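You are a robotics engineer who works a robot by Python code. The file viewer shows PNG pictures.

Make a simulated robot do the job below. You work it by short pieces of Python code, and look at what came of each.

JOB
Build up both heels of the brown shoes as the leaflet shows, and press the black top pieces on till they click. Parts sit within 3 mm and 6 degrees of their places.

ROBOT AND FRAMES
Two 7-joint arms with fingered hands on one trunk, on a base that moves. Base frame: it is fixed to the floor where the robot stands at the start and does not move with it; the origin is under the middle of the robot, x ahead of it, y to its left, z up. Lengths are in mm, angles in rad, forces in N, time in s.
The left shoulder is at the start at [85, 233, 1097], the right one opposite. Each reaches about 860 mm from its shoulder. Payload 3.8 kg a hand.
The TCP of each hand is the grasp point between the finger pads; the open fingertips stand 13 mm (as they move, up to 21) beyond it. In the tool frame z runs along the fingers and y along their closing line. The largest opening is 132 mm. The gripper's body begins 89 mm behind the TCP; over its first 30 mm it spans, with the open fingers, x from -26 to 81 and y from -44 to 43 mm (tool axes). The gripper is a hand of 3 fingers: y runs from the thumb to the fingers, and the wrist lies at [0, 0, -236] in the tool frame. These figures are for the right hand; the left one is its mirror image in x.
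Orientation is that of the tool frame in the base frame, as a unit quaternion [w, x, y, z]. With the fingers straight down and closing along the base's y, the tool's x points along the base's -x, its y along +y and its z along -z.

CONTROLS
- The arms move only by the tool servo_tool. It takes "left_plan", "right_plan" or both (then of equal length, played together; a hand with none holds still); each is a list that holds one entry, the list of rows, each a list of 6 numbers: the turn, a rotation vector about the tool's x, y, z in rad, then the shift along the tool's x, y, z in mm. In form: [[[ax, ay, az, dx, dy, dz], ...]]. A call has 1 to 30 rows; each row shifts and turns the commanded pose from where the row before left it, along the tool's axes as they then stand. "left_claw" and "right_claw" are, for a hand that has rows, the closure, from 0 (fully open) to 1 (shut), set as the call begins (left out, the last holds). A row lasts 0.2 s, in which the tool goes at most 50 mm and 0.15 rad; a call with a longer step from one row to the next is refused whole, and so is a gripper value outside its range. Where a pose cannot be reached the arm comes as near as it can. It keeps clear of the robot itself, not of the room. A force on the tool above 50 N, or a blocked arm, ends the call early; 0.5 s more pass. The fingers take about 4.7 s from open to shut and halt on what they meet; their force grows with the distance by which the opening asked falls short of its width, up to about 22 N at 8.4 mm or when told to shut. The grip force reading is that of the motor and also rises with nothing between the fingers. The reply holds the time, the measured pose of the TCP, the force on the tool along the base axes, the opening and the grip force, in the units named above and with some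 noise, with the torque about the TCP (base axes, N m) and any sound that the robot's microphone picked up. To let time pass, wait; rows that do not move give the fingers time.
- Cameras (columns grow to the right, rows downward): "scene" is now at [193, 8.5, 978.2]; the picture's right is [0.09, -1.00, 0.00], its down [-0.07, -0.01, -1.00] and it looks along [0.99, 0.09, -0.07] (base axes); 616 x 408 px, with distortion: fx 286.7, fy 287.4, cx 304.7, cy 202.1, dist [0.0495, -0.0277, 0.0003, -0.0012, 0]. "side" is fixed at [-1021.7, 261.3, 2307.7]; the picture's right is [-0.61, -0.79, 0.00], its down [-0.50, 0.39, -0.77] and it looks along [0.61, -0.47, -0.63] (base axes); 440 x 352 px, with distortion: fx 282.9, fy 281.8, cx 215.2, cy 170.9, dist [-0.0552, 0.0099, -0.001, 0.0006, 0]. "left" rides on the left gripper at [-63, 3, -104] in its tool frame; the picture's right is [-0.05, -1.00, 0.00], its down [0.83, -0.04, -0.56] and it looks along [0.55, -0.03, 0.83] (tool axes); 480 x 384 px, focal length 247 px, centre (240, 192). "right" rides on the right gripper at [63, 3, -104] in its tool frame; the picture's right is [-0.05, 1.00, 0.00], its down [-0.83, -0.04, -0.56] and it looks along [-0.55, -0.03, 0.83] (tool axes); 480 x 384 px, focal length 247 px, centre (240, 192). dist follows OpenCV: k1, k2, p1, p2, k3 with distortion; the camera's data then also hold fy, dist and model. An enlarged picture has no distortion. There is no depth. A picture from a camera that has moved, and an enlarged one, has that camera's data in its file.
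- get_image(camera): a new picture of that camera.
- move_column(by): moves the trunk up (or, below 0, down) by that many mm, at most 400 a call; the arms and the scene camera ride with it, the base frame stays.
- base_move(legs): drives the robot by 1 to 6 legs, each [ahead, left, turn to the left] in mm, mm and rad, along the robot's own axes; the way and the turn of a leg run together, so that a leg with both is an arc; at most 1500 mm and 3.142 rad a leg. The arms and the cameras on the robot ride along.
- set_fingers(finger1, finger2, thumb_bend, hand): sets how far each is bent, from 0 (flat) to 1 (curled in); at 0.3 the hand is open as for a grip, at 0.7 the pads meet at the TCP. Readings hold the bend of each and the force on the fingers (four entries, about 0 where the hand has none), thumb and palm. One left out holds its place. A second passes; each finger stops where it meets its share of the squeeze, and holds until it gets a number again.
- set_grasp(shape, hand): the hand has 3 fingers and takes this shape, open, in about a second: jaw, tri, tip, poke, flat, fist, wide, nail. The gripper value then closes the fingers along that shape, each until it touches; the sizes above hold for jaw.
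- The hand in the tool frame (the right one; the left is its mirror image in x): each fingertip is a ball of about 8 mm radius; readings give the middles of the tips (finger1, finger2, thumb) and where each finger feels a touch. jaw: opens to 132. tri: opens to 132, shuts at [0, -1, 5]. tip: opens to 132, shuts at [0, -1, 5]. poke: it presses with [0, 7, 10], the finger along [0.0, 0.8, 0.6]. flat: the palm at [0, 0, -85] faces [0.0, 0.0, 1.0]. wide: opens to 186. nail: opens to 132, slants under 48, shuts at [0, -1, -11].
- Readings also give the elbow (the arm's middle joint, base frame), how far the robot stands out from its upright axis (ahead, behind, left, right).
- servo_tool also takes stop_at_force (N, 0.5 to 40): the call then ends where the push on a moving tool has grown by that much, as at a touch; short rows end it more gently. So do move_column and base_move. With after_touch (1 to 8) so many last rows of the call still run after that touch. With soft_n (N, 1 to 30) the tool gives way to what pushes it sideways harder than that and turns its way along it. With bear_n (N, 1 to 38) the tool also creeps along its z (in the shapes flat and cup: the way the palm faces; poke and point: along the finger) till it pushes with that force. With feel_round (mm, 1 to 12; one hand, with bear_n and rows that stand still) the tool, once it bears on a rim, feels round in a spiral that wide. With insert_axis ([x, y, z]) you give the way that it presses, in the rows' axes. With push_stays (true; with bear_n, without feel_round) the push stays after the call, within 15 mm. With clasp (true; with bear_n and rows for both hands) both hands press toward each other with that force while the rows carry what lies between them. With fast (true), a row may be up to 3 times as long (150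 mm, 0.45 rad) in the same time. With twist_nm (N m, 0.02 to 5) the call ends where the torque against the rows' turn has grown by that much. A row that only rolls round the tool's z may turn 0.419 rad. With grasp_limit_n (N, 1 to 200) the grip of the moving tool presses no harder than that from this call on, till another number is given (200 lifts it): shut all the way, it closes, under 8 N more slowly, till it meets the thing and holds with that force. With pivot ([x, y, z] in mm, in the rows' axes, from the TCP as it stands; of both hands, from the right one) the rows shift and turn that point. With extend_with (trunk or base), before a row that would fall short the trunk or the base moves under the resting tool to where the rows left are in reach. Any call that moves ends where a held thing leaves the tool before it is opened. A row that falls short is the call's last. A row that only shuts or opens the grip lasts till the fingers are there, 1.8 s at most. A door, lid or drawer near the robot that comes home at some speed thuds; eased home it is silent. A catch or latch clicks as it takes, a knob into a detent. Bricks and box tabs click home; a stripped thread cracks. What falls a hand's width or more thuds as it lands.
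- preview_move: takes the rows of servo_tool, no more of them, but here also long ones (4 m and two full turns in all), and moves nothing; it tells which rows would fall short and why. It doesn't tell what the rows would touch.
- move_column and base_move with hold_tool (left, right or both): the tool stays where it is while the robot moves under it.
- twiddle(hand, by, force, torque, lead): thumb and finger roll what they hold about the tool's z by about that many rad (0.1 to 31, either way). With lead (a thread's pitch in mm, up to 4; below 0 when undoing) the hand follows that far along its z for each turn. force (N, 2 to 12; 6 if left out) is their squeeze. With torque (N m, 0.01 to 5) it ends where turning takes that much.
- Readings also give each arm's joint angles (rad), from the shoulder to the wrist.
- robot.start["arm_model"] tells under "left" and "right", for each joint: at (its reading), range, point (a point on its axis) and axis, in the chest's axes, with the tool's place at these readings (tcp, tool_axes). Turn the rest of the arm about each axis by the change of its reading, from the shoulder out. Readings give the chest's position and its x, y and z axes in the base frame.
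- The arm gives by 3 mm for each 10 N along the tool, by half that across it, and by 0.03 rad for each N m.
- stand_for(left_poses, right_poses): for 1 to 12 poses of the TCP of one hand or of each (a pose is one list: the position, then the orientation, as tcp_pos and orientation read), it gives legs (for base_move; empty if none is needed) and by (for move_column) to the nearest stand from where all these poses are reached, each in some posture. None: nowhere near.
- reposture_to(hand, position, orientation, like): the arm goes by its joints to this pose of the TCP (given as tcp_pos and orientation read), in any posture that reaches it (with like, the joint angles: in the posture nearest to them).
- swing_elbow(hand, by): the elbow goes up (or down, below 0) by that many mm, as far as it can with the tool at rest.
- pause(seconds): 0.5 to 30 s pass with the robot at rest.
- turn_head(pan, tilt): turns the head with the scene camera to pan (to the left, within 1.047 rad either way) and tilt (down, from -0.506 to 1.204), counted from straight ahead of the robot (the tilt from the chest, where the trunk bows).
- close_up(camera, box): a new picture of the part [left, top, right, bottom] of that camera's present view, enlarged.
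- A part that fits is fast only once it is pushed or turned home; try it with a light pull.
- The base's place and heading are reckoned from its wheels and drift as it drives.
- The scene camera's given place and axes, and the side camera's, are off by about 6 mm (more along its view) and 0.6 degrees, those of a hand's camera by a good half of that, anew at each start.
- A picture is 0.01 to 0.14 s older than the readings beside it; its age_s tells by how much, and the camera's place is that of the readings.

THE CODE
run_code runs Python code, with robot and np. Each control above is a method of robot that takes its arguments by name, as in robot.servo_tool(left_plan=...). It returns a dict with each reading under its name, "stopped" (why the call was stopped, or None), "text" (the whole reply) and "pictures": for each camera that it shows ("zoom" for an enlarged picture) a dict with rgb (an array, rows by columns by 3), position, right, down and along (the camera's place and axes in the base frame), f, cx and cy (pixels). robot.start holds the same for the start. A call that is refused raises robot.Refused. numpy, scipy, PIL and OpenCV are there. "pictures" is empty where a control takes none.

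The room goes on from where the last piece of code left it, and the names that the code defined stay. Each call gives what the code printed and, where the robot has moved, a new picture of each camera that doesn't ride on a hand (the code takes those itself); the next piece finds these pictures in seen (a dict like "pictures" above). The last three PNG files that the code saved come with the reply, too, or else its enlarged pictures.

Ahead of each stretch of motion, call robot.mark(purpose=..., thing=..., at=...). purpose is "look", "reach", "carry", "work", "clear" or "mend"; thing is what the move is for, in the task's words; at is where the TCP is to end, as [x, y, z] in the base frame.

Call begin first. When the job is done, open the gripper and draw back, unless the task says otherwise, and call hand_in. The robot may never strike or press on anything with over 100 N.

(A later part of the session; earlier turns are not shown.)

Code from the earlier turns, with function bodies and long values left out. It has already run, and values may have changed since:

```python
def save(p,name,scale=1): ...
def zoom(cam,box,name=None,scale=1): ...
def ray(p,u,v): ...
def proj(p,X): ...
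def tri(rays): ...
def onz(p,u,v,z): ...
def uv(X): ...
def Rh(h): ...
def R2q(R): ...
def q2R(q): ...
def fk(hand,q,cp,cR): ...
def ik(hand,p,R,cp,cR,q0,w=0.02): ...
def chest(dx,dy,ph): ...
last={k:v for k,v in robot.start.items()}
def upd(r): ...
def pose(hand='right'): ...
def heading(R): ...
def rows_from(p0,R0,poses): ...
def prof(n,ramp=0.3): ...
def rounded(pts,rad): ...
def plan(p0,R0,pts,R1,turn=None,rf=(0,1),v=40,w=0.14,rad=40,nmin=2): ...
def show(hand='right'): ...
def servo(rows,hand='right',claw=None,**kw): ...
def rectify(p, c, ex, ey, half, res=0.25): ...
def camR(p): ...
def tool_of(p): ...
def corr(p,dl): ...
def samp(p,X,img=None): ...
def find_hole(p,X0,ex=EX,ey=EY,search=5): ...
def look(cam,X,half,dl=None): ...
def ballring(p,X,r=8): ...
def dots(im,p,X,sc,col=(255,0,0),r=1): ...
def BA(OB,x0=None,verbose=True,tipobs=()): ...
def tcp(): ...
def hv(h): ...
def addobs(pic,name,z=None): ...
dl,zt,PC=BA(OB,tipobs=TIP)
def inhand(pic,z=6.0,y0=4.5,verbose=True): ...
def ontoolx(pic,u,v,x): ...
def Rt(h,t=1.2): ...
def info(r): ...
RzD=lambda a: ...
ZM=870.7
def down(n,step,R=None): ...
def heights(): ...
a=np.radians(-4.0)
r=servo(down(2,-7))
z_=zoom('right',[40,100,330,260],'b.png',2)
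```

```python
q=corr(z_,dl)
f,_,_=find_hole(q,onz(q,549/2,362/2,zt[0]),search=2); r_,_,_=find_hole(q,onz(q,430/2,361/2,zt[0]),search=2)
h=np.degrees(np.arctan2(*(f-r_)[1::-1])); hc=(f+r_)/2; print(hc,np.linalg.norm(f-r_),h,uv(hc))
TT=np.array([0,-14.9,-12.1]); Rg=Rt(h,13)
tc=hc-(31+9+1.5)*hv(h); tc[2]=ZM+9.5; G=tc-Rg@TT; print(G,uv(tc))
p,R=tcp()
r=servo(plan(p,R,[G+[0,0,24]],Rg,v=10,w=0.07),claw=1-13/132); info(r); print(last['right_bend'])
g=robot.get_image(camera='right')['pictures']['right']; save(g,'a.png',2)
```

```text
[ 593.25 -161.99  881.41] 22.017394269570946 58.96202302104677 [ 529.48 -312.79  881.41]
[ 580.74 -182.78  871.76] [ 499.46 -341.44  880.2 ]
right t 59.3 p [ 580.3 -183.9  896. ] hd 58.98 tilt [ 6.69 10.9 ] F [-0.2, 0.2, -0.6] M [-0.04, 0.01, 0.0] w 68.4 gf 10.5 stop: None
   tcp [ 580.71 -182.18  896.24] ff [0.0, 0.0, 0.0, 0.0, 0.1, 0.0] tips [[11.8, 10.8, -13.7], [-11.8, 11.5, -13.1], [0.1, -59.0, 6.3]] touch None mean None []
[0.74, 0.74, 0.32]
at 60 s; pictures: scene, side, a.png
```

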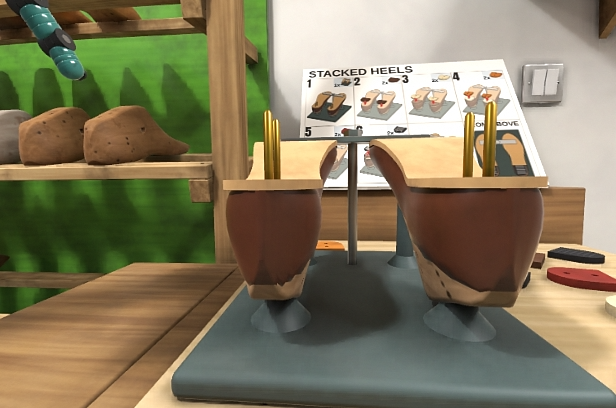

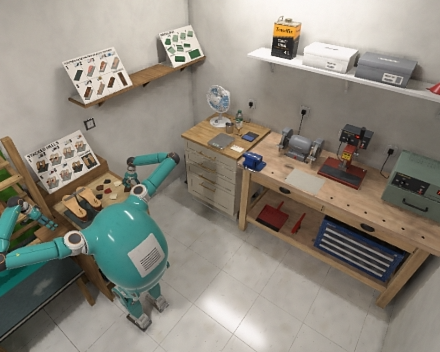

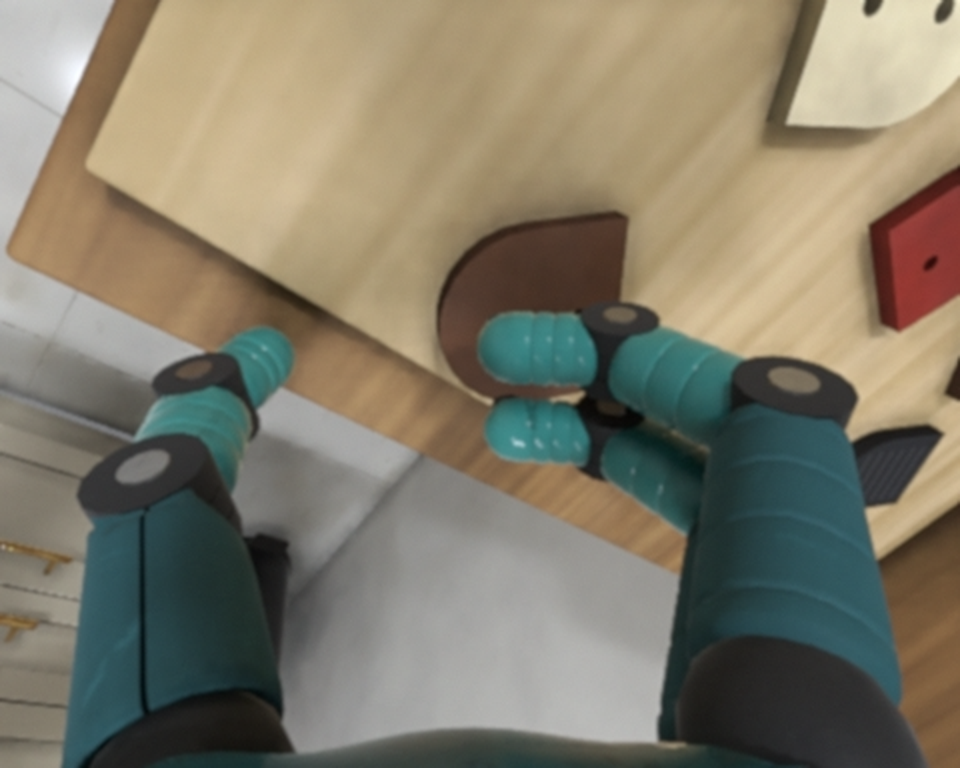

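```python
r=servo(down(2,-4)+[[0]*6]*4,claw=1-16/132,grasp_limit_n=200); info(r); print(last['right_bend'])
g=robot.get_image(camera='right')['pictures']['right']; save(g,'a.png',2)
z_=look('left',tcp()[0]+[-15,-15,40],40); save(z_,'c.png',2.5)
```

```text
right t 63.6 p [ 579.6 -184.6  904.4] hd 58.96 tilt [ 6.58 10.93] F [0.7, -1.2, -0.7] M [-0.02, -0.01, 0.01] w 68.4 gf 0.0 stop: None
   tcp [ 579.31 -183.25  903.83] ff [0.0, 0.0, 0.0, 0.0, 0.1, 0.0] tips [[13.2, 12.9, -11.0], [-11.5, 13.0, -11.8], [0.5, -59.5, 5.4]] touch None mean [0.07, 0.18, -0.05] []
[0.72, 0.72, 0.33]
at 65 s; pictures: scene, side, a.png, c.png
```

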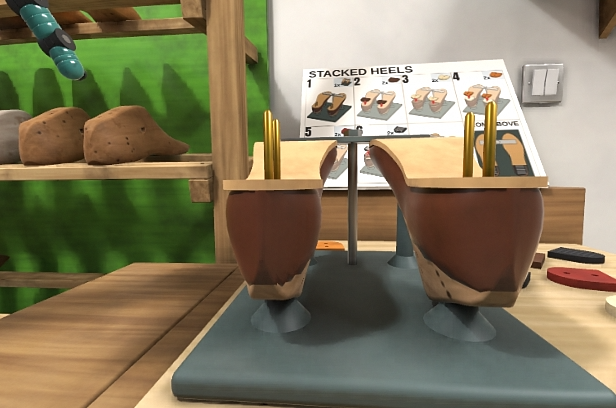

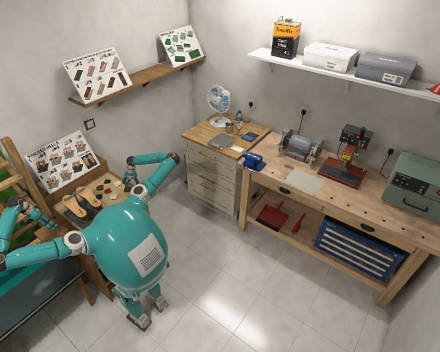

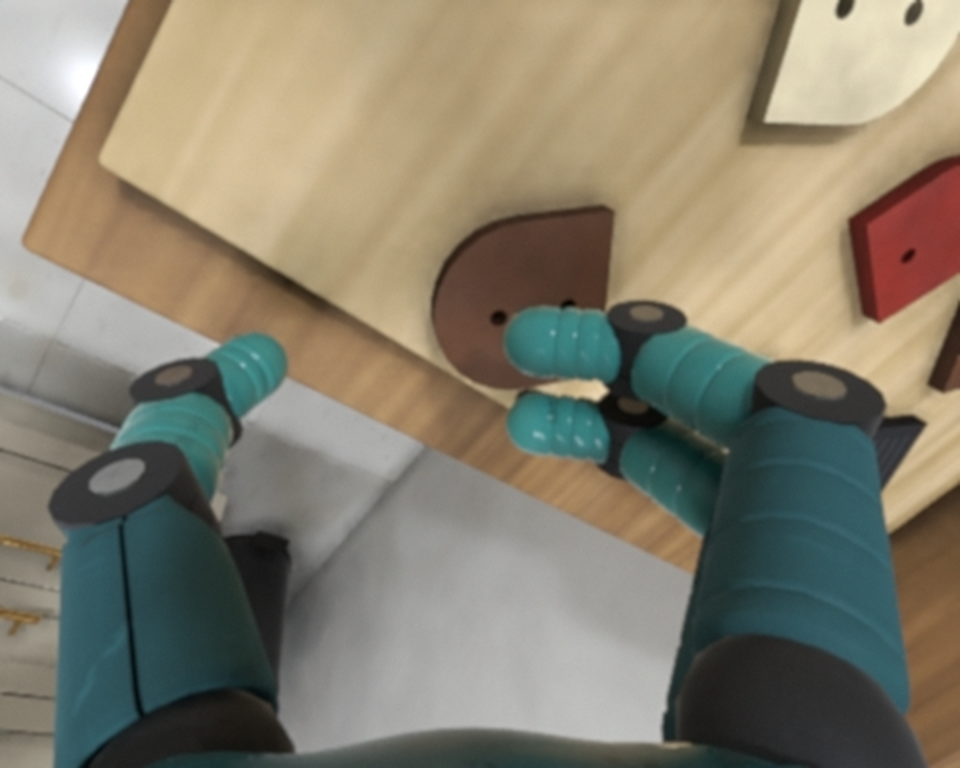

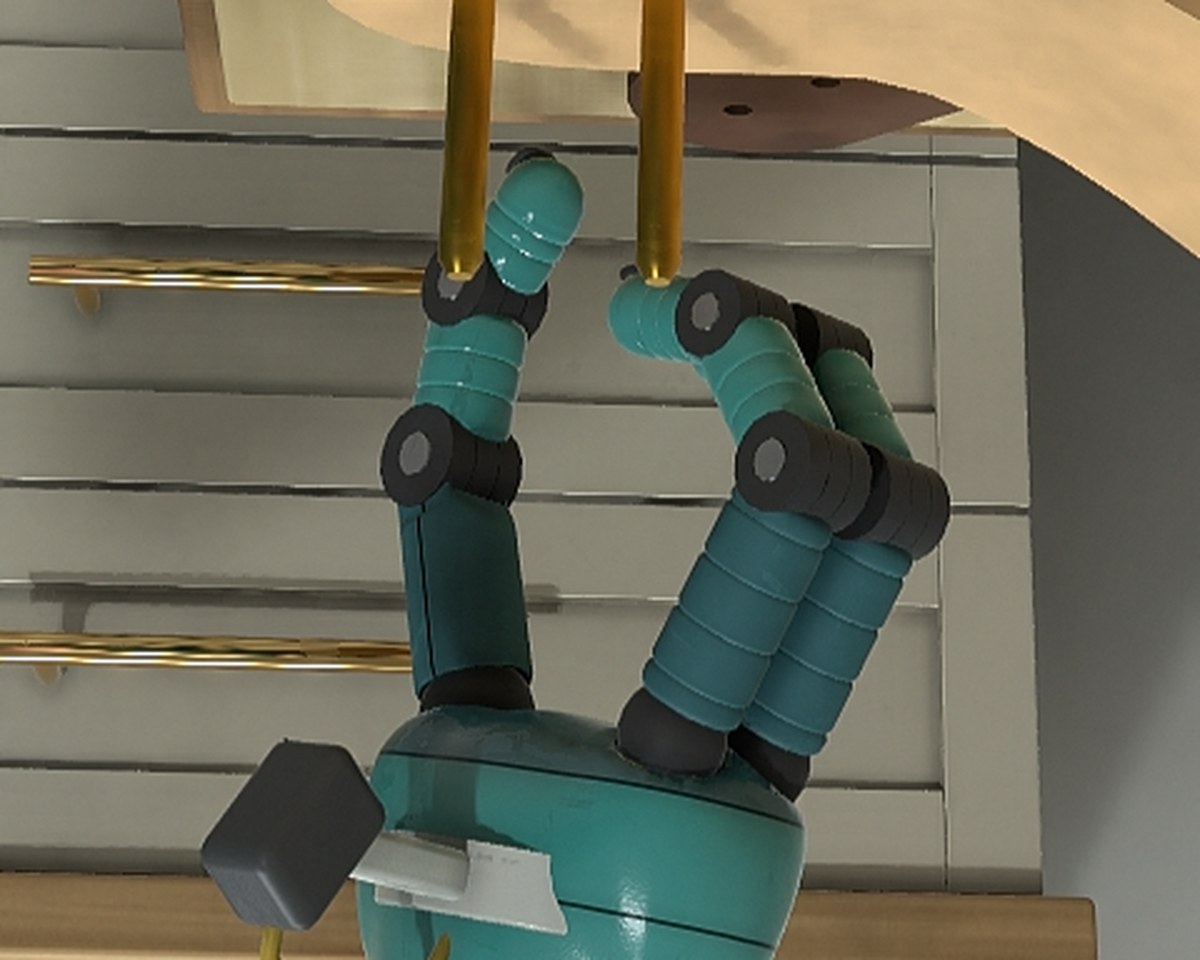

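```python
r=upd(robot.set_grasp(shape='nail',hand='right')); show(); info(r); print(last['right_bend'])
r=servo([[0]*6]*3,claw=1-13/132); info(r); print(last['right_bend'])
g=robot.get_image(camera='right')['pictures']['right']; save(g,'a.png',2)
```

```text
right t 67.7 p [ 579.6 -184.6  904.3] hd 58.96 tilt [ 6.58 10.93] F [0.1, 0.1, 0.0] M [0.03, -0.04, -0.04] w 129.7 gf 0.2 stop: None
   tcp [ 579.31 -183.25  903.83] ff [0.0, 0.1, 0.1, 0.1, 0.0, 0.1] tips [[12.3, 70.2, 6.0], [-11.7, 70.0, 5.7], [0.2, -73.3, 4.0]] touch None mean None []
[0.32, 0.32, 0.32]
right t 70.8 p [ 579.6 -184.6  904.3] hd 58.96 tilt [ 6.58 10.93] F [0.7, -0.1, -1.2] M [0.04, 0.01, -0.01] w 12.6 gf 0.0 stop: None
   tcp [ 579.31 -183.25  903.83] ff [0.1, 0.1, 0.1, 0.0, 0.0, 0.1] tips [[11.5, 13.7, -10.7], [-12.0, 13.8, -10.8], [-0.1, -14.7, -12.1]] touch None mean [0.23, -0.1, -0.17] []
[0.72, 0.72, 0.56]
at 71 s; pictures: scene, side, a.png
```

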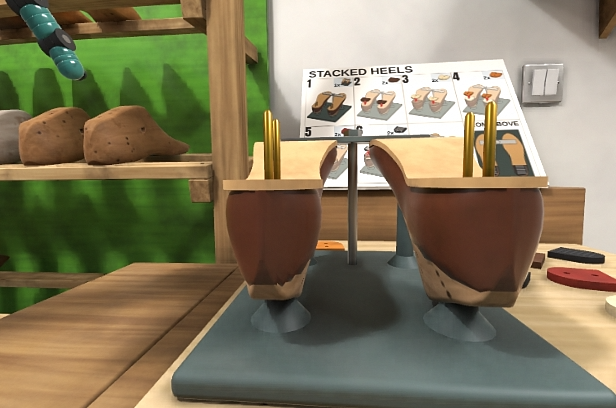

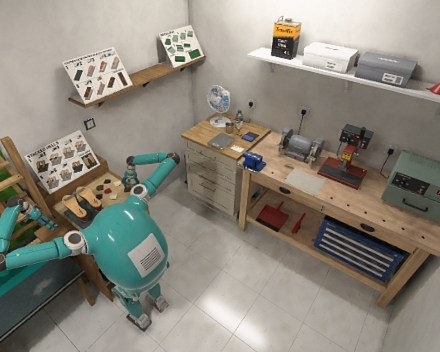

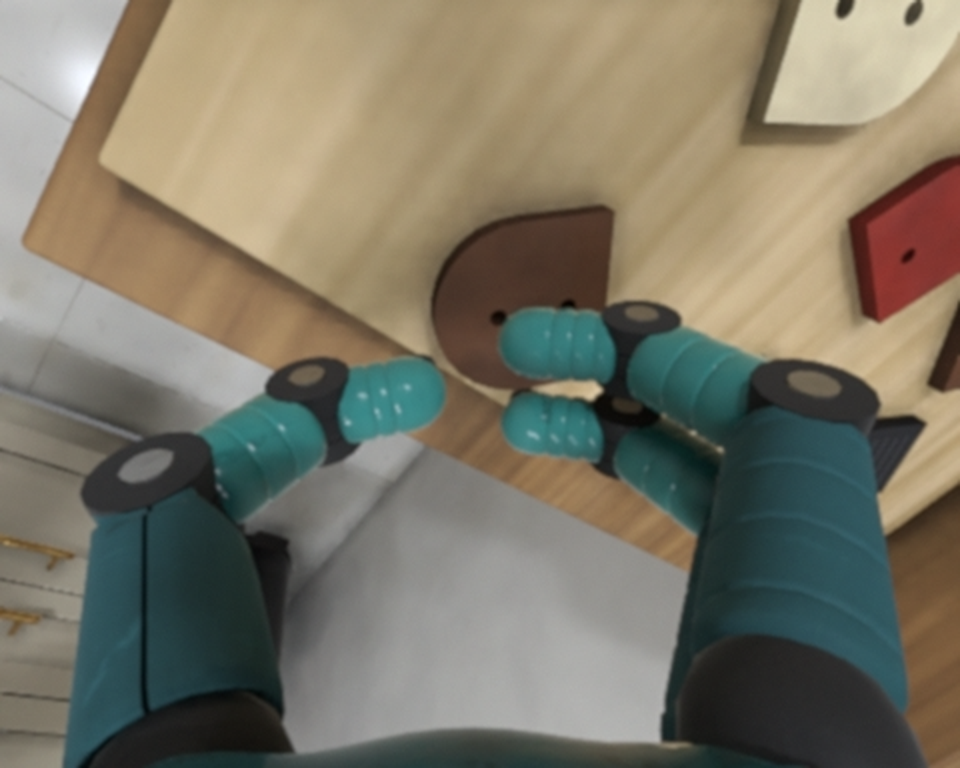

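```python
print('thumb',ontoolx(g,307/2,375/2,9.5),ontoolx(g,146/2,465/2,10.5))
r=upd(robot.set_fingers(finger1=0.38,finger2=0.38,hand='right')); show(); info(r); print(last['right_bend'])
p,R=tcp()
r=servo(plan(p,R,[G+[0,0,18]],Rg,v=3),grasp_limit_n=8); info(r); print(last['right_bend'],heights())
g=robot.get_image(camera='right')['pictures']['right']; save(g,'a.png',2)
z_=look('left',tcp()[0]+[0,0,40],40); save(z_,'c.png',2.5)
```

```text
thumb [  9.5  -36.61 -16.87] [ 10.5  -56.25 -45.54]
right t 72.1 p [ 579.6 -184.6  904.3] hd 58.96 tilt [ 6.58 10.93] F [-0.4, 0.4, -0.2] M [0.01, 0.03, -0.01] w 45.3 gf 0.0 stop: None
   tcp [ 579.31 -183.25  903.83] ff [0.0, 0.1, 0.1, 0.0, 0.0, 0.0] tips [[11.7, 42.3, 0.4], [-11.9, 43.1, 0.5], [-0.1, -14.7, -12.1]] touch None mean [0.15, 0.0, -0.22] []
[0.5, 0.5, 0.58]
right t 74.0 p [ 580.3 -183.8  890.8] hd 58.88 tilt [ 6.35 11.35] F [0.4, 0.1, -0.4] M [0.02, 0.01, 0.01] w 59.4 gf 0.1 stop: None
   tcp [ 581.1  -182.31  891.13] ff [0.1, 0.1, 0.0, 0.0, 0.1, 0.0] tips [[11.8, 55.7, 5.4], [-12.3, 56.1, 5.0], [-0.1, -14.7, -12.1]] touch None mean None []
[0.41, 0.41, 0.52] [27.7, 28.0, 28.7]
at 74 s; pictures: scene, side, a.png, c.png
```

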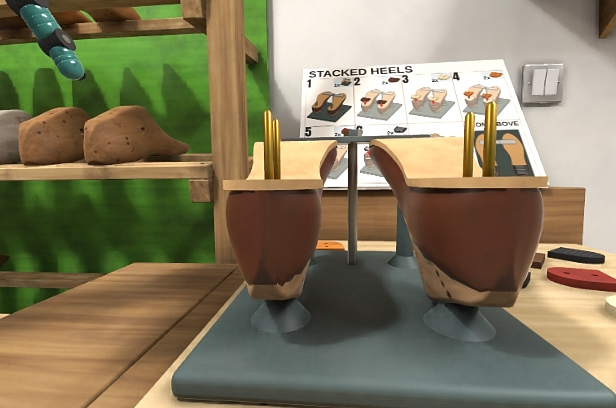

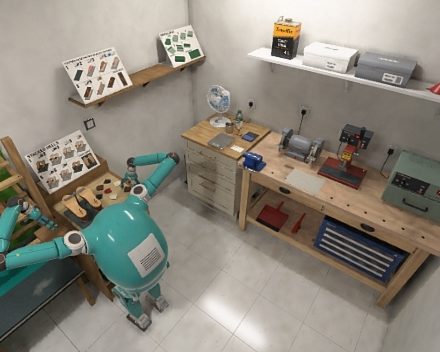

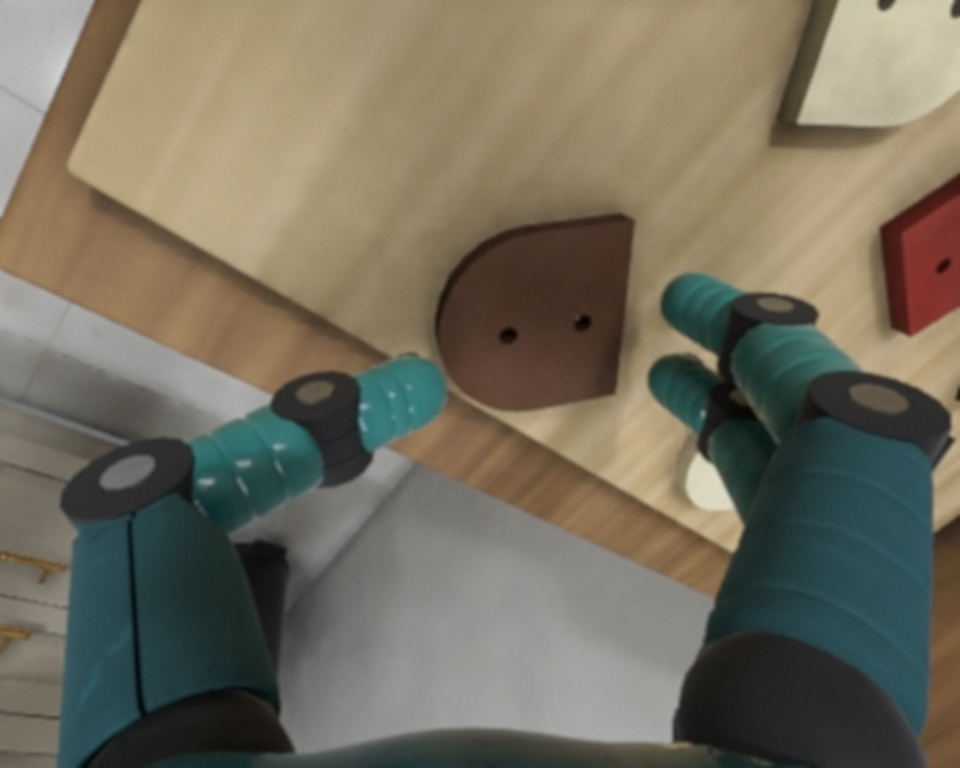

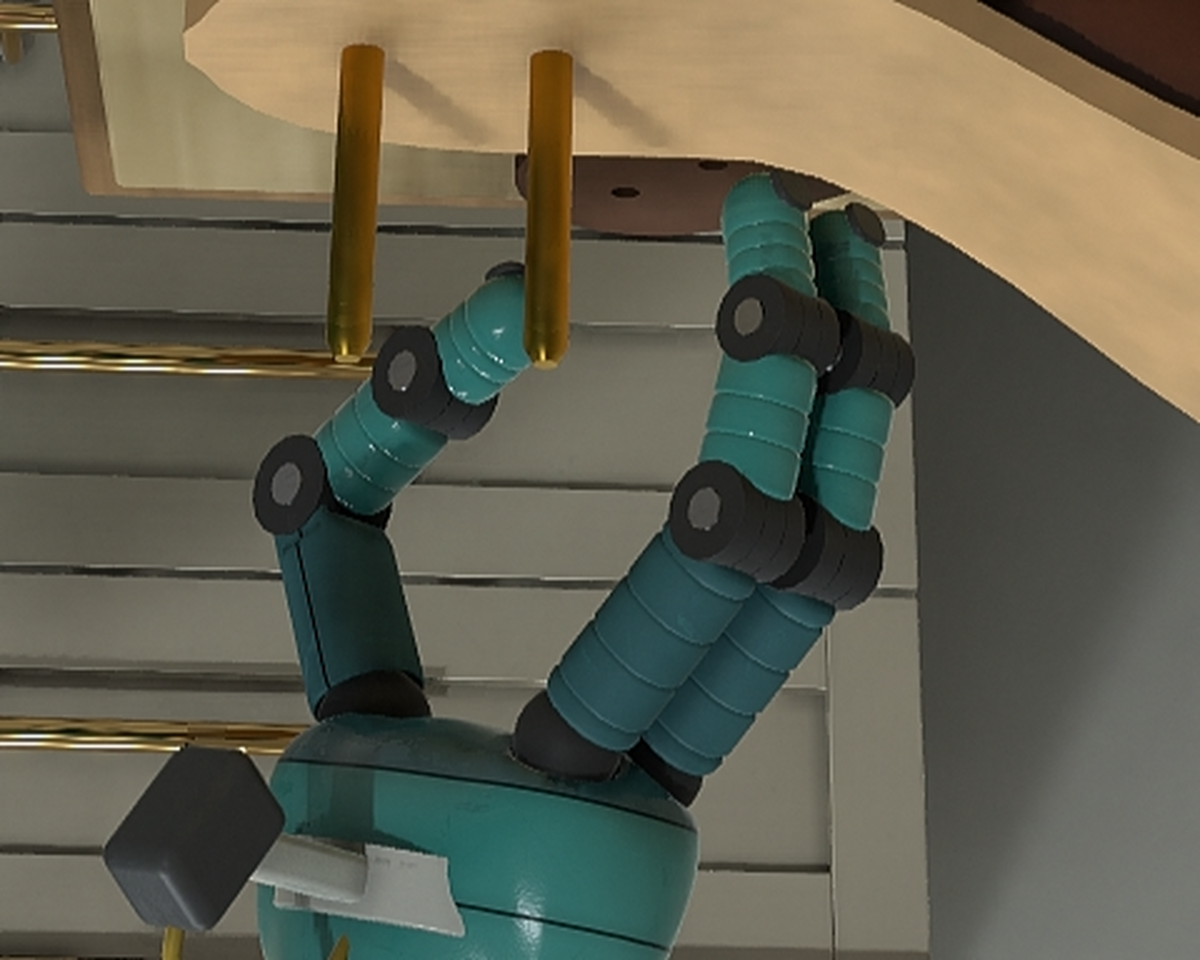

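```python
print('thumb',ontoolx(g,315/2,392/2,9.5),ontoolx(g,127/2,472/2,10.5))
def locate(hc,h,half=75,search=4):
    z_=look('right',hc,half,dl); q=corr(z_,dl)
    f,r1,e1=find_hole(q,hc+11*hv(h),search=search); r_,r2,e2=find_hole(q,hc-11*hv(h),search=search)
    h2=np.degrees(np.arctan2(*(f-r_)[1::-1])); h2=h+(h2-h+180)%360-180
    print('   piece',(f+r_)/2,'sp %.2f hd %.2f'%(np.linalg.norm(f-r_),h2),'r %.2f %.2f e %.2f %.2f'%(r1,r2,e1,e2))
    return (f+r_)/2,h2,z_
hc,h,z_=locate(hc,h)
tc=hc-(31+8.5+1.5)*hv(h); tc[2]=ZM+9.5; G=tc-Rg@TT; print(G,uv(tc))
p,R=tcp()
r=servo(plan(p,R,[G+[0,0,10]],Rg,v=3)); info(r); print(last['right_bend'],heights())
g=robot.get_image(camera='right')['pictures']['right']; save(g,'a.png',2)
```

```text
thumb [  9.5  -32.89 -23.84] [ 10.5  -58.67 -47.11]
   piece [ 591.99 -162.2   881.41] sp 22.00 hd 58.98 r 2.74 2.75 e 0.05 0.02
[ 579.75 -182.57  871.76] [ 498.56 -340.98  880.2 ]
right t 75.4 p [ 581.  -183.2  881.1] hd 58.97 tilt [ 6.55 10.82] F [0.0, -1.4, 0.4] M [0.0, 0.01, 0.02] w 63.1 gf 0.0 stop: None
   tcp [ 580.66 -182.78  880.76] ff [0.0, 0.0, 0.0, 0.1, 0.0, 0.0] tips [[11.5, 59.8, 5.0], [-11.3, 60.4, 4.9], [-0.1, -14.7, -12.1]] touch None mean None []
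[0.39, 0.38, 0.52] [18.3, 18.5, 18.4]
at 75 s; pictures: scene, side, a.png
```

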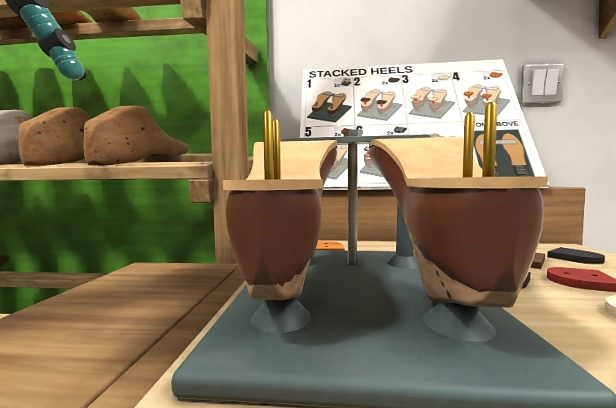

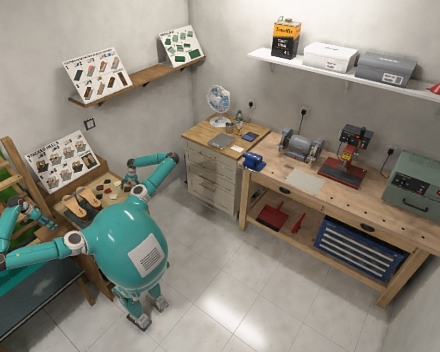

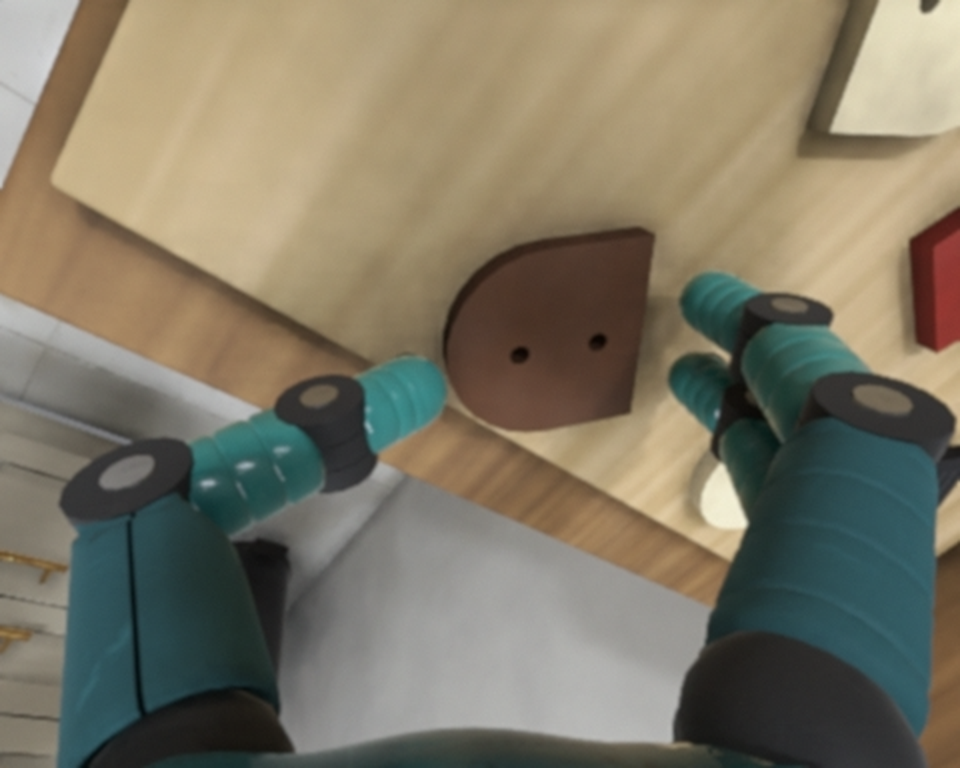

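```python
r=servo(down(6,1.5),stop_at_force=2); info(r); print(last['right_bend'],heights())
z_=zoom('right',[180,100,400,260],'a.png',2)
if max(heights())<11.5:
    r=upd(robot.set_fingers(finger1=0.5,finger2=0.5,hand='right')); show(); info(r); print(last['right_bend'],heights())
    z_=zoom('right',[180,100,400,260],'b.png',2)
```

```text
right t 77.3 p [ 579.9 -184.7  873.1] hd 58.97 tilt [ 6.55 10.82] F [-0.7, -0.6, 0.1] M [0.01, 0.06, -0.02] w 62.6 gf 1.0 stop: stopped in row 6 (right hand): the force on the tool changed by as much as was asked; the commanded pose now lies on the row's line, as far along as the tool got
   tcp [ 580.26 -183.41  872.4 ] ff [0.1, 0.0, 0.1, 0.0, 0.7, 0.0] tips [[11.5, 59.8, 5.0], [-11.3, 60.4, 4.9], [-0.1, -14.7, -12.1]] touch [None, None, [0.5, -12.6, -1.7]] mean None ["stopped in row 6 (right hand): the force on the tool changed by as much as was asked; the commanded pose now lies on the row's line, as far along as the tool got"]
[0.38, 0.38, 0.52] [9.8, 10.0, 10.1]
right t 78.2 p [ 580.4 -183.8  874. ] hd 58.92 tilt [ 6.67 11.26] F [1.2, 1.3, 2.7] M [0.13, -0.06, 0.0] w 56.0 gf 2.4 stop: None
   tcp [ 581.14 -182.05  875.42] ff [1.7, 2.2, 0.0, 0.0, 1.2, 0.0] tips [[11.6, 51.6, 5.8], [-12.2, 51.1, 6.0], [0.3, -15.8, -12.0]] touch [[11.8, 53.7, 15.2], [-10.8, 49.2, 8.9], [-1.1, -9.7, -8.6]] mean [-0.01, 0.43, 1.44] []
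[0.43, 0.44, 0.52] [10.6, 10.3, 12.6]
at 78 s; pictures: scene, side, a.png, b.png
```

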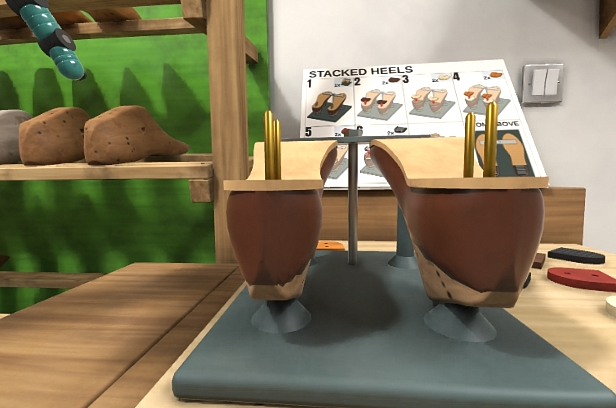

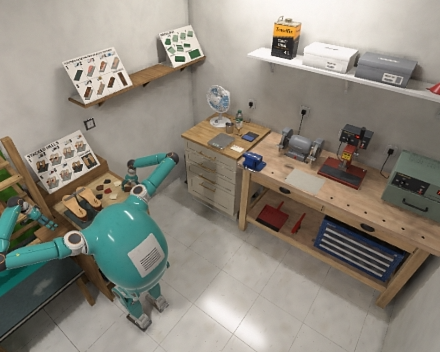

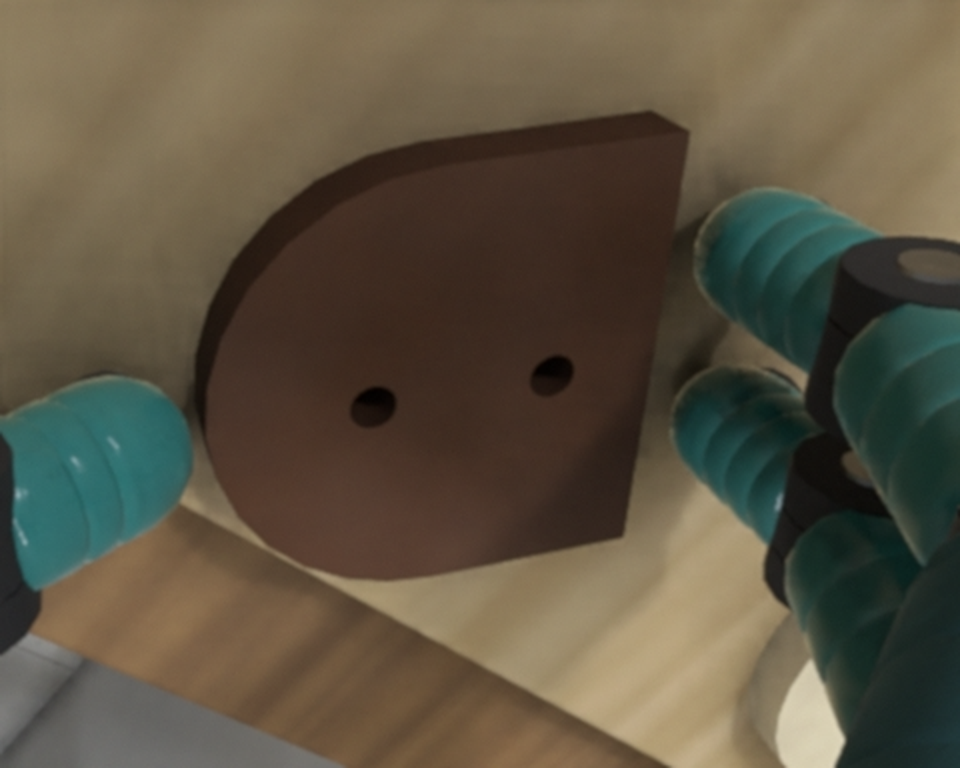

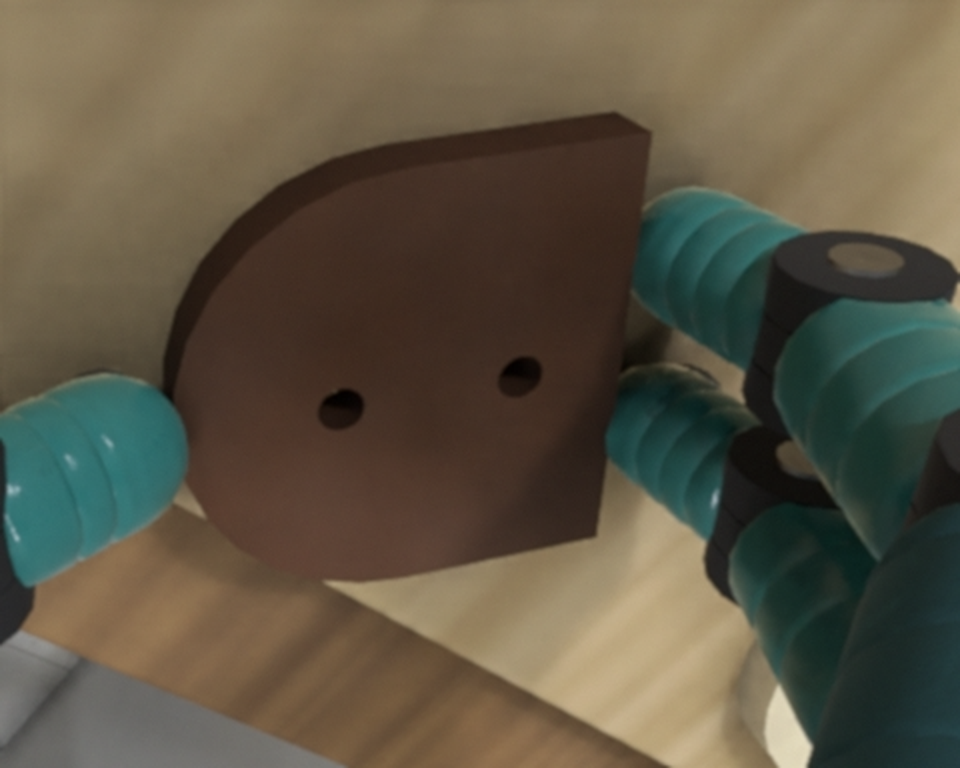

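```python
a=np.radians(-0.8)
r=servo([[a,0,0,0,0,0]]+[[0]*6]*5,pivot=[0,-15,-12]); info(r); print(heights(),last['right_bend'])
z_=zoom('right',[180,100,400,260],'b.png',2)
```

```text
right t 79.5 p [ 580.4 -183.7  874. ] hd 59.21 tilt [ 7.45 11.63] F [-0.1, 0.8, 1.9] M [0.07, -0.07, 0.02] w 54.8 gf 2.9 stop: None
   tcp [ 581.19 -181.36  874.9 ] ff [1.4, 2.4, 0.1, 0.0, 2.0, 0.1] tips [[11.5, 51.2, 7.1], [-12.1, 49.9, 6.8], [0.3, -15.8, -12.0]] touch [[13.6, 50.2, 11.0], [-10.0, 47.5, 9.5], [0.0, -10.1, -6.1]] mean [0.1, 0.69, 2.76] []
[9.2, 9.4, 11.9] [0.44, 0.44, 0.52]
at 80 s; pictures: scene, side, b.png
```

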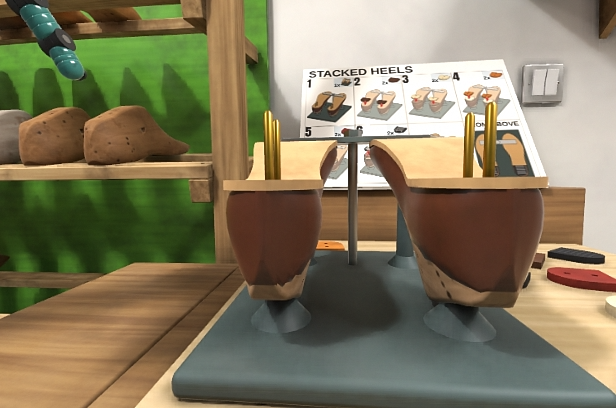

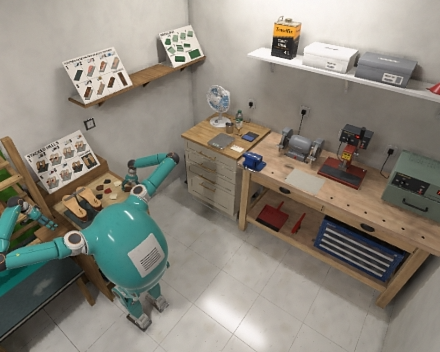

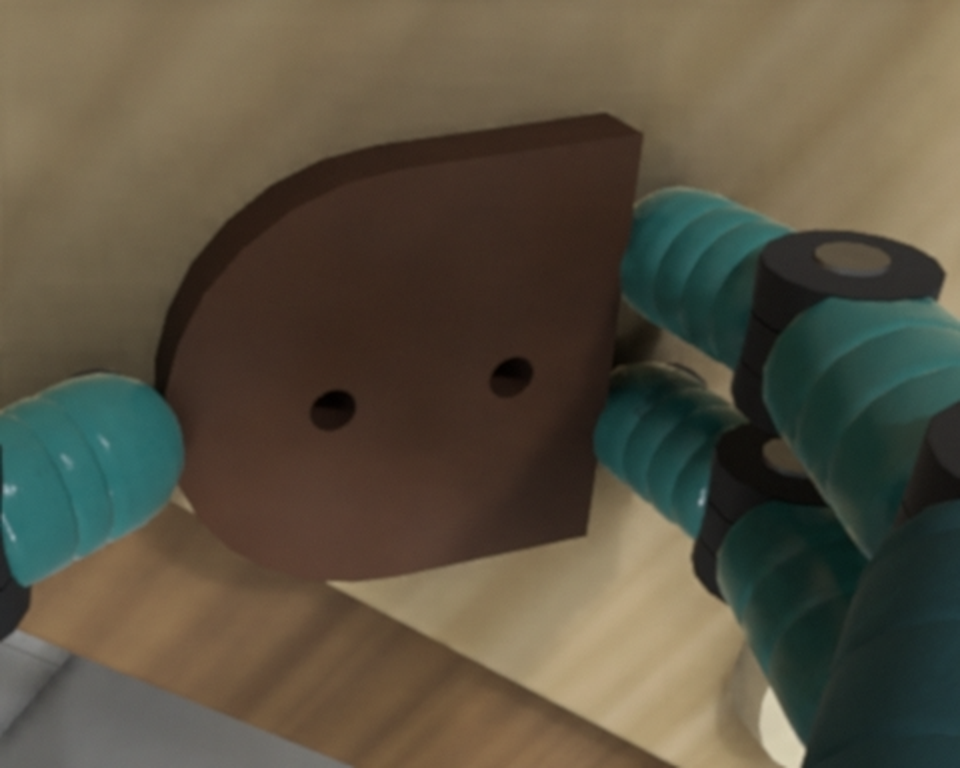

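```python
a=np.radians(-1.8)
r=servo([[a,0,0,0,0,0]]+[[0]*6]*4,pivot=[0,28,0]); info(r); print(heights(),last['right_bend'])
z_=zoom('right',[180,100,400,260],'b.png',2)
```

```text
right t 80.6 p [ 580.  -184.   873.6] hd 59.00 tilt [ 7.99 13.1 ] F [0.0, -0.5, 3.5] M [-0.07, 0.06, 0.01] w 54.5 gf 3.2 stop: None
   tcp [ 580.12 -182.87  873.96] ff [1.2, 1.5, 0.0, 0.1, 4.8, 0.1] tips [[11.9, 49.7, 7.2], [-12.1, 49.9, 6.8], [0.3, -15.8, -12.0]] touch [[10.4, 42.6, 4.9], [-11.6, 43.6, 4.7], [0.8, -11.2, -5.8]] mean [0.24, -0.26, 2.19] []
[9.5, 10.0, 10.3] [0.44, 0.44, 0.52]
at 81 s; pictures: scene, side, b.png
```

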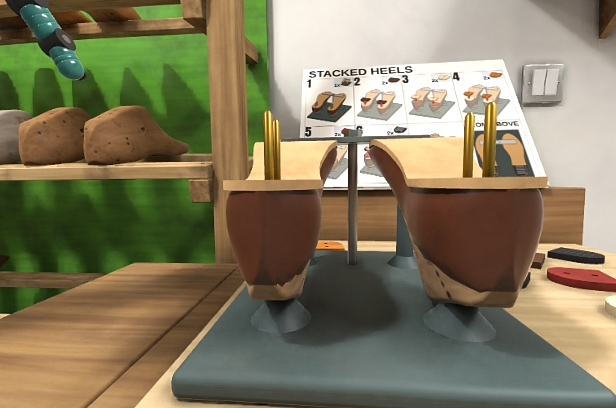

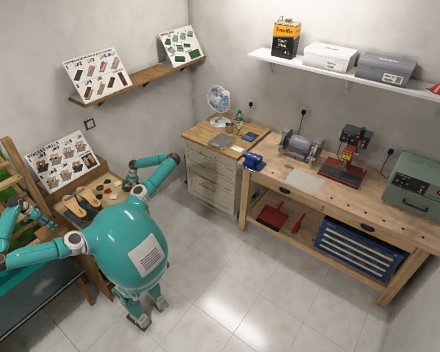

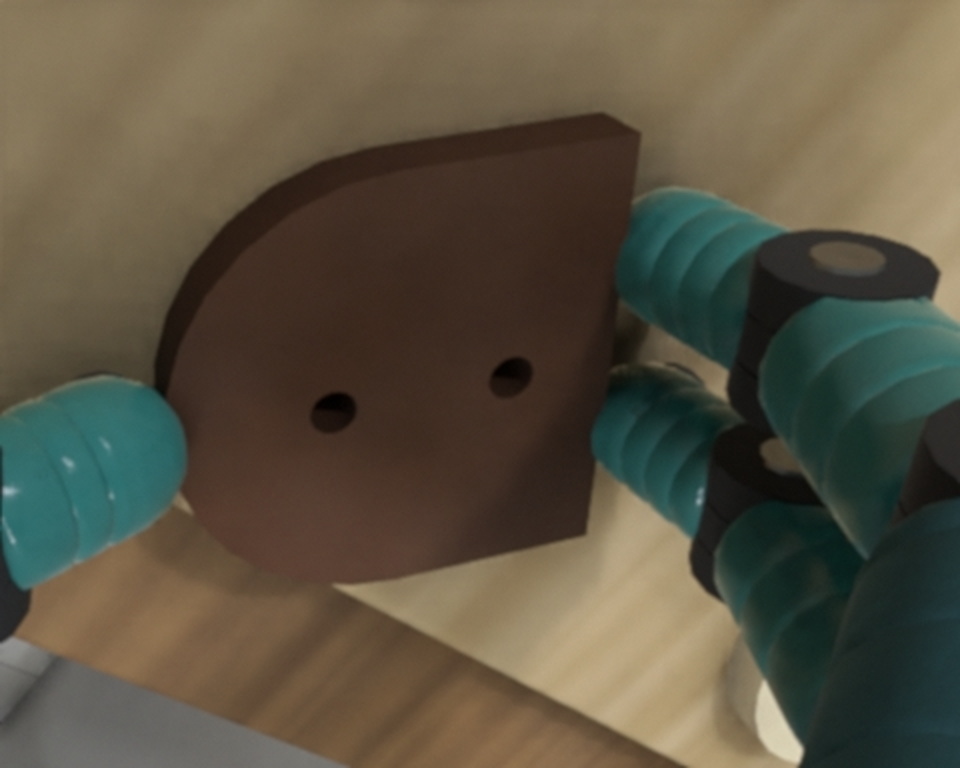

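```python
def inhand2(pic,c0,tilt,search=5,verbose=True):
    # c0: guess of the hole midpoint (top face) in the tool frame; tilt: lean of the grip
    q=corr(pic,dl); tp,tR=tool_of(pic); t=np.radians(tilt); ey=np.array([0,np.cos(t),np.sin(t)]); out=[]
    for s in (11,-11):
        X,rad,e=find_hole(q,tp+tR@(np.array(c0)+s*ey),tR[:,0],tR@ey,search=search); out.append(tR.T@(X-tp))
    f,r_=out; sp=np.linalg.norm(f-r_); o=tR.T@(q['position']-tp)
    f2,r2=o+(f-o)*22/sp,o+(r_-o)*22/sp
    ang=np.degrees(np.arctan2((f-r_)[0],(f-r_)@ey))
    if verbose: print('   in hand',(f+r_)/2,'sp %.2f ang %.2f'%(sp,ang),'scaled',(f2+r2)/2,'rad %.2f e %.2f'%(rad,e))
    return (f2+r2)/2,ang
inhand2(z_,[0,21,-1],15)
robot.mark(purpose='carry',thing='brown heel piece',at=[457,85,985])
r=servo(down(3,-3)); info(r); print(heights(),last['right_bend'])
z_=zoom('right',[180,100,400,260],'b.png',2); inhand2(z_,[0,21,-1],15)
```

```text
in hand [-0.99 20.34 -1.18] sp 22.33 ang 0.01 scaled [-0.   20.11 -2.77] rad 2.74 e 0.03
right t 81.7 p [ 580.1 -182.1  882. ] hd 59.01 tilt [ 8.13 13.17] F [-0.3, -0.5, -0.2] M [0.01, -0.02, -0.01] w 54.7 gf 2.6 stop: None
   tcp [ 580.04 -182.01  880.59] ff [0.6, 1.9, 0.0, 0.1, 2.3, 0.0] tips [[11.9, 49.5, 6.8], [-11.5, 49.0, 7.0], [0.2, -17.7, -11.3]] touch [[11.0, 41.7, 5.2], [-12.4, 42.8, 5.0], [-0.7, -11.0, -7.5]] mean None []
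[16.5, 16.2, 15.8] [0.45, 0.45, 0.51]
   in hand [-0.25 18.96 -1.55] sp 22.42 ang -1.73 scaled [ 1.   18.69 -3.57] rad 2.71 e 0.04
at 82 s; pictures: scene, side, b.png
```

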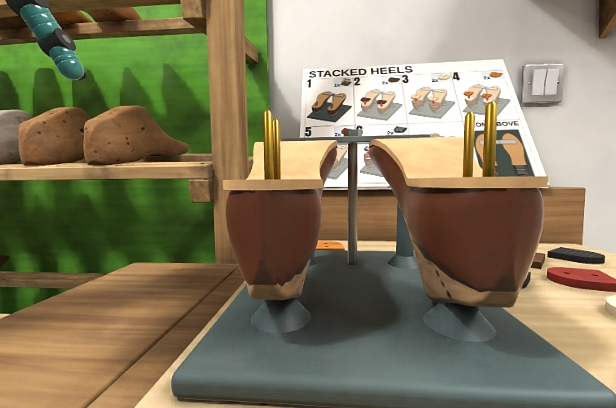

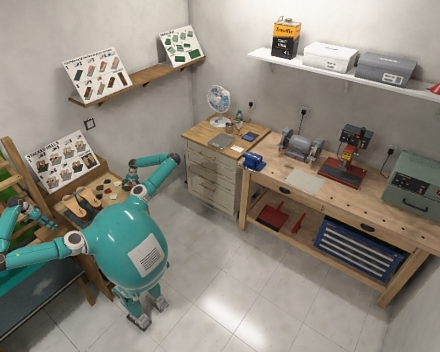

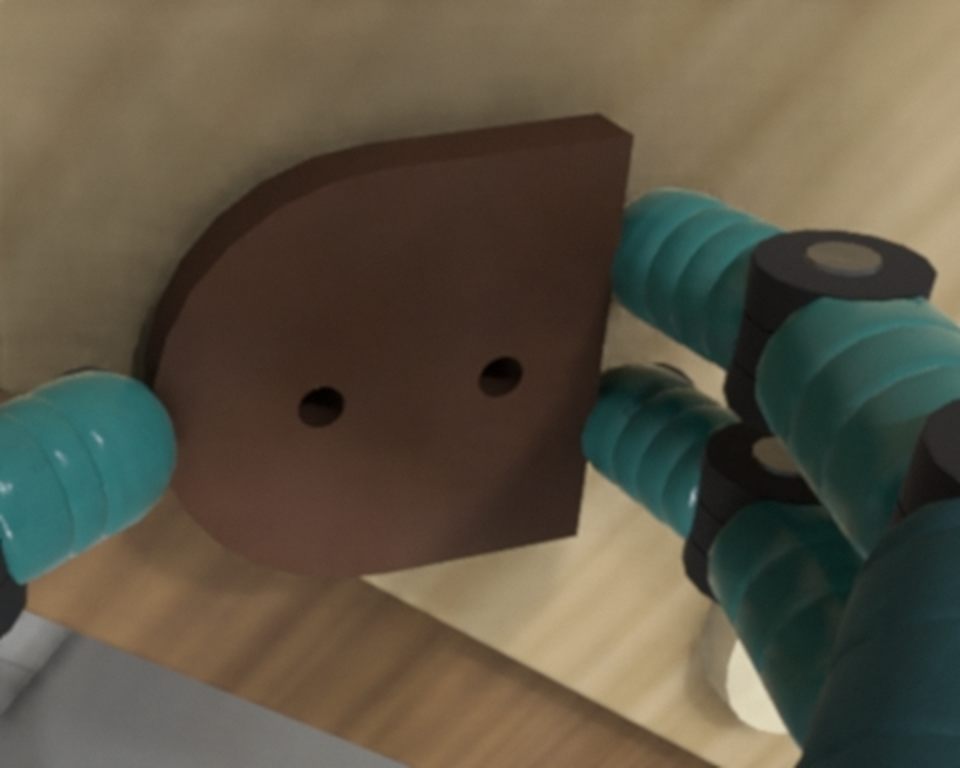

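```python
for i in range(2):
    r=upd(robot.pause(seconds=1)); show(); info(r); print(last['right_bend'])
    z_=zoom('right',[180,100,400,260],'b.png',2); inhand2(z_,[0,18,-3],13.5)
g=robot.get_image(camera='right')['pictures']['right']; save(g,'a.png',2)
```

```text
right t 82.7 p [ 580.1 -182.2  881.8] hd 59.01 tilt [ 8.13 13.17] F [0.3, 0.2, -0.2] M [0.0, 0.0, 0.01] w 54.2 gf 2.7 stop: None
   tcp [ 580.1  -182.11  880.47] ff [1.0, 1.8, 0.1, 0.0, 2.6, 0.1] tips [[11.5, 49.0, 5.8], [-11.5, 49.0, 7.0], [0.2, -17.7, -11.3]] touch [[11.0, 42.4, 4.9], [-11.8, 42.4, 5.4], [-1.0, -10.6, -6.9]] mean [-0.12, 0.03, -0.19] []
[0.45, 0.45, 0.51]
   in hand [ 0.53 18.64 -2.85] sp 21.92 ang -0.69 scaled [ 0.28 18.69 -2.44] rad 2.67 e 0.04
right t 83.7 p [ 580.1 -182.1  881.8] hd 59.01 tilt [ 8.13 13.17] F [0.0, -0.4, -0.5] M [-0.01, 0.01, 0.0] w 54.2 gf 2.1 stop: None
   tcp [ 580.   -182.01  880.47] ff [0.9, 1.8, 0.1, 0.1, 2.6, 0.0] tips [[11.5, 49.0, 5.8], [-11.5, 49.0, 7.0], [0.2, -17.7, -11.3]] touch [[10.4, 41.8, 5.1], [-12.0, 41.9, 4.8], [-1.6, -11.4, -7.2]] mean [0.1, -0.08, -0.08] []
[0.45, 0.45, 0.51]
   in hand [ 0.53 18.64 -2.85] sp 21.92 ang -0.68 scaled [ 0.3  18.69 -2.48] rad 2.68 e 0.04
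at 84 s; pictures: scene, side, b.png, a.png
```

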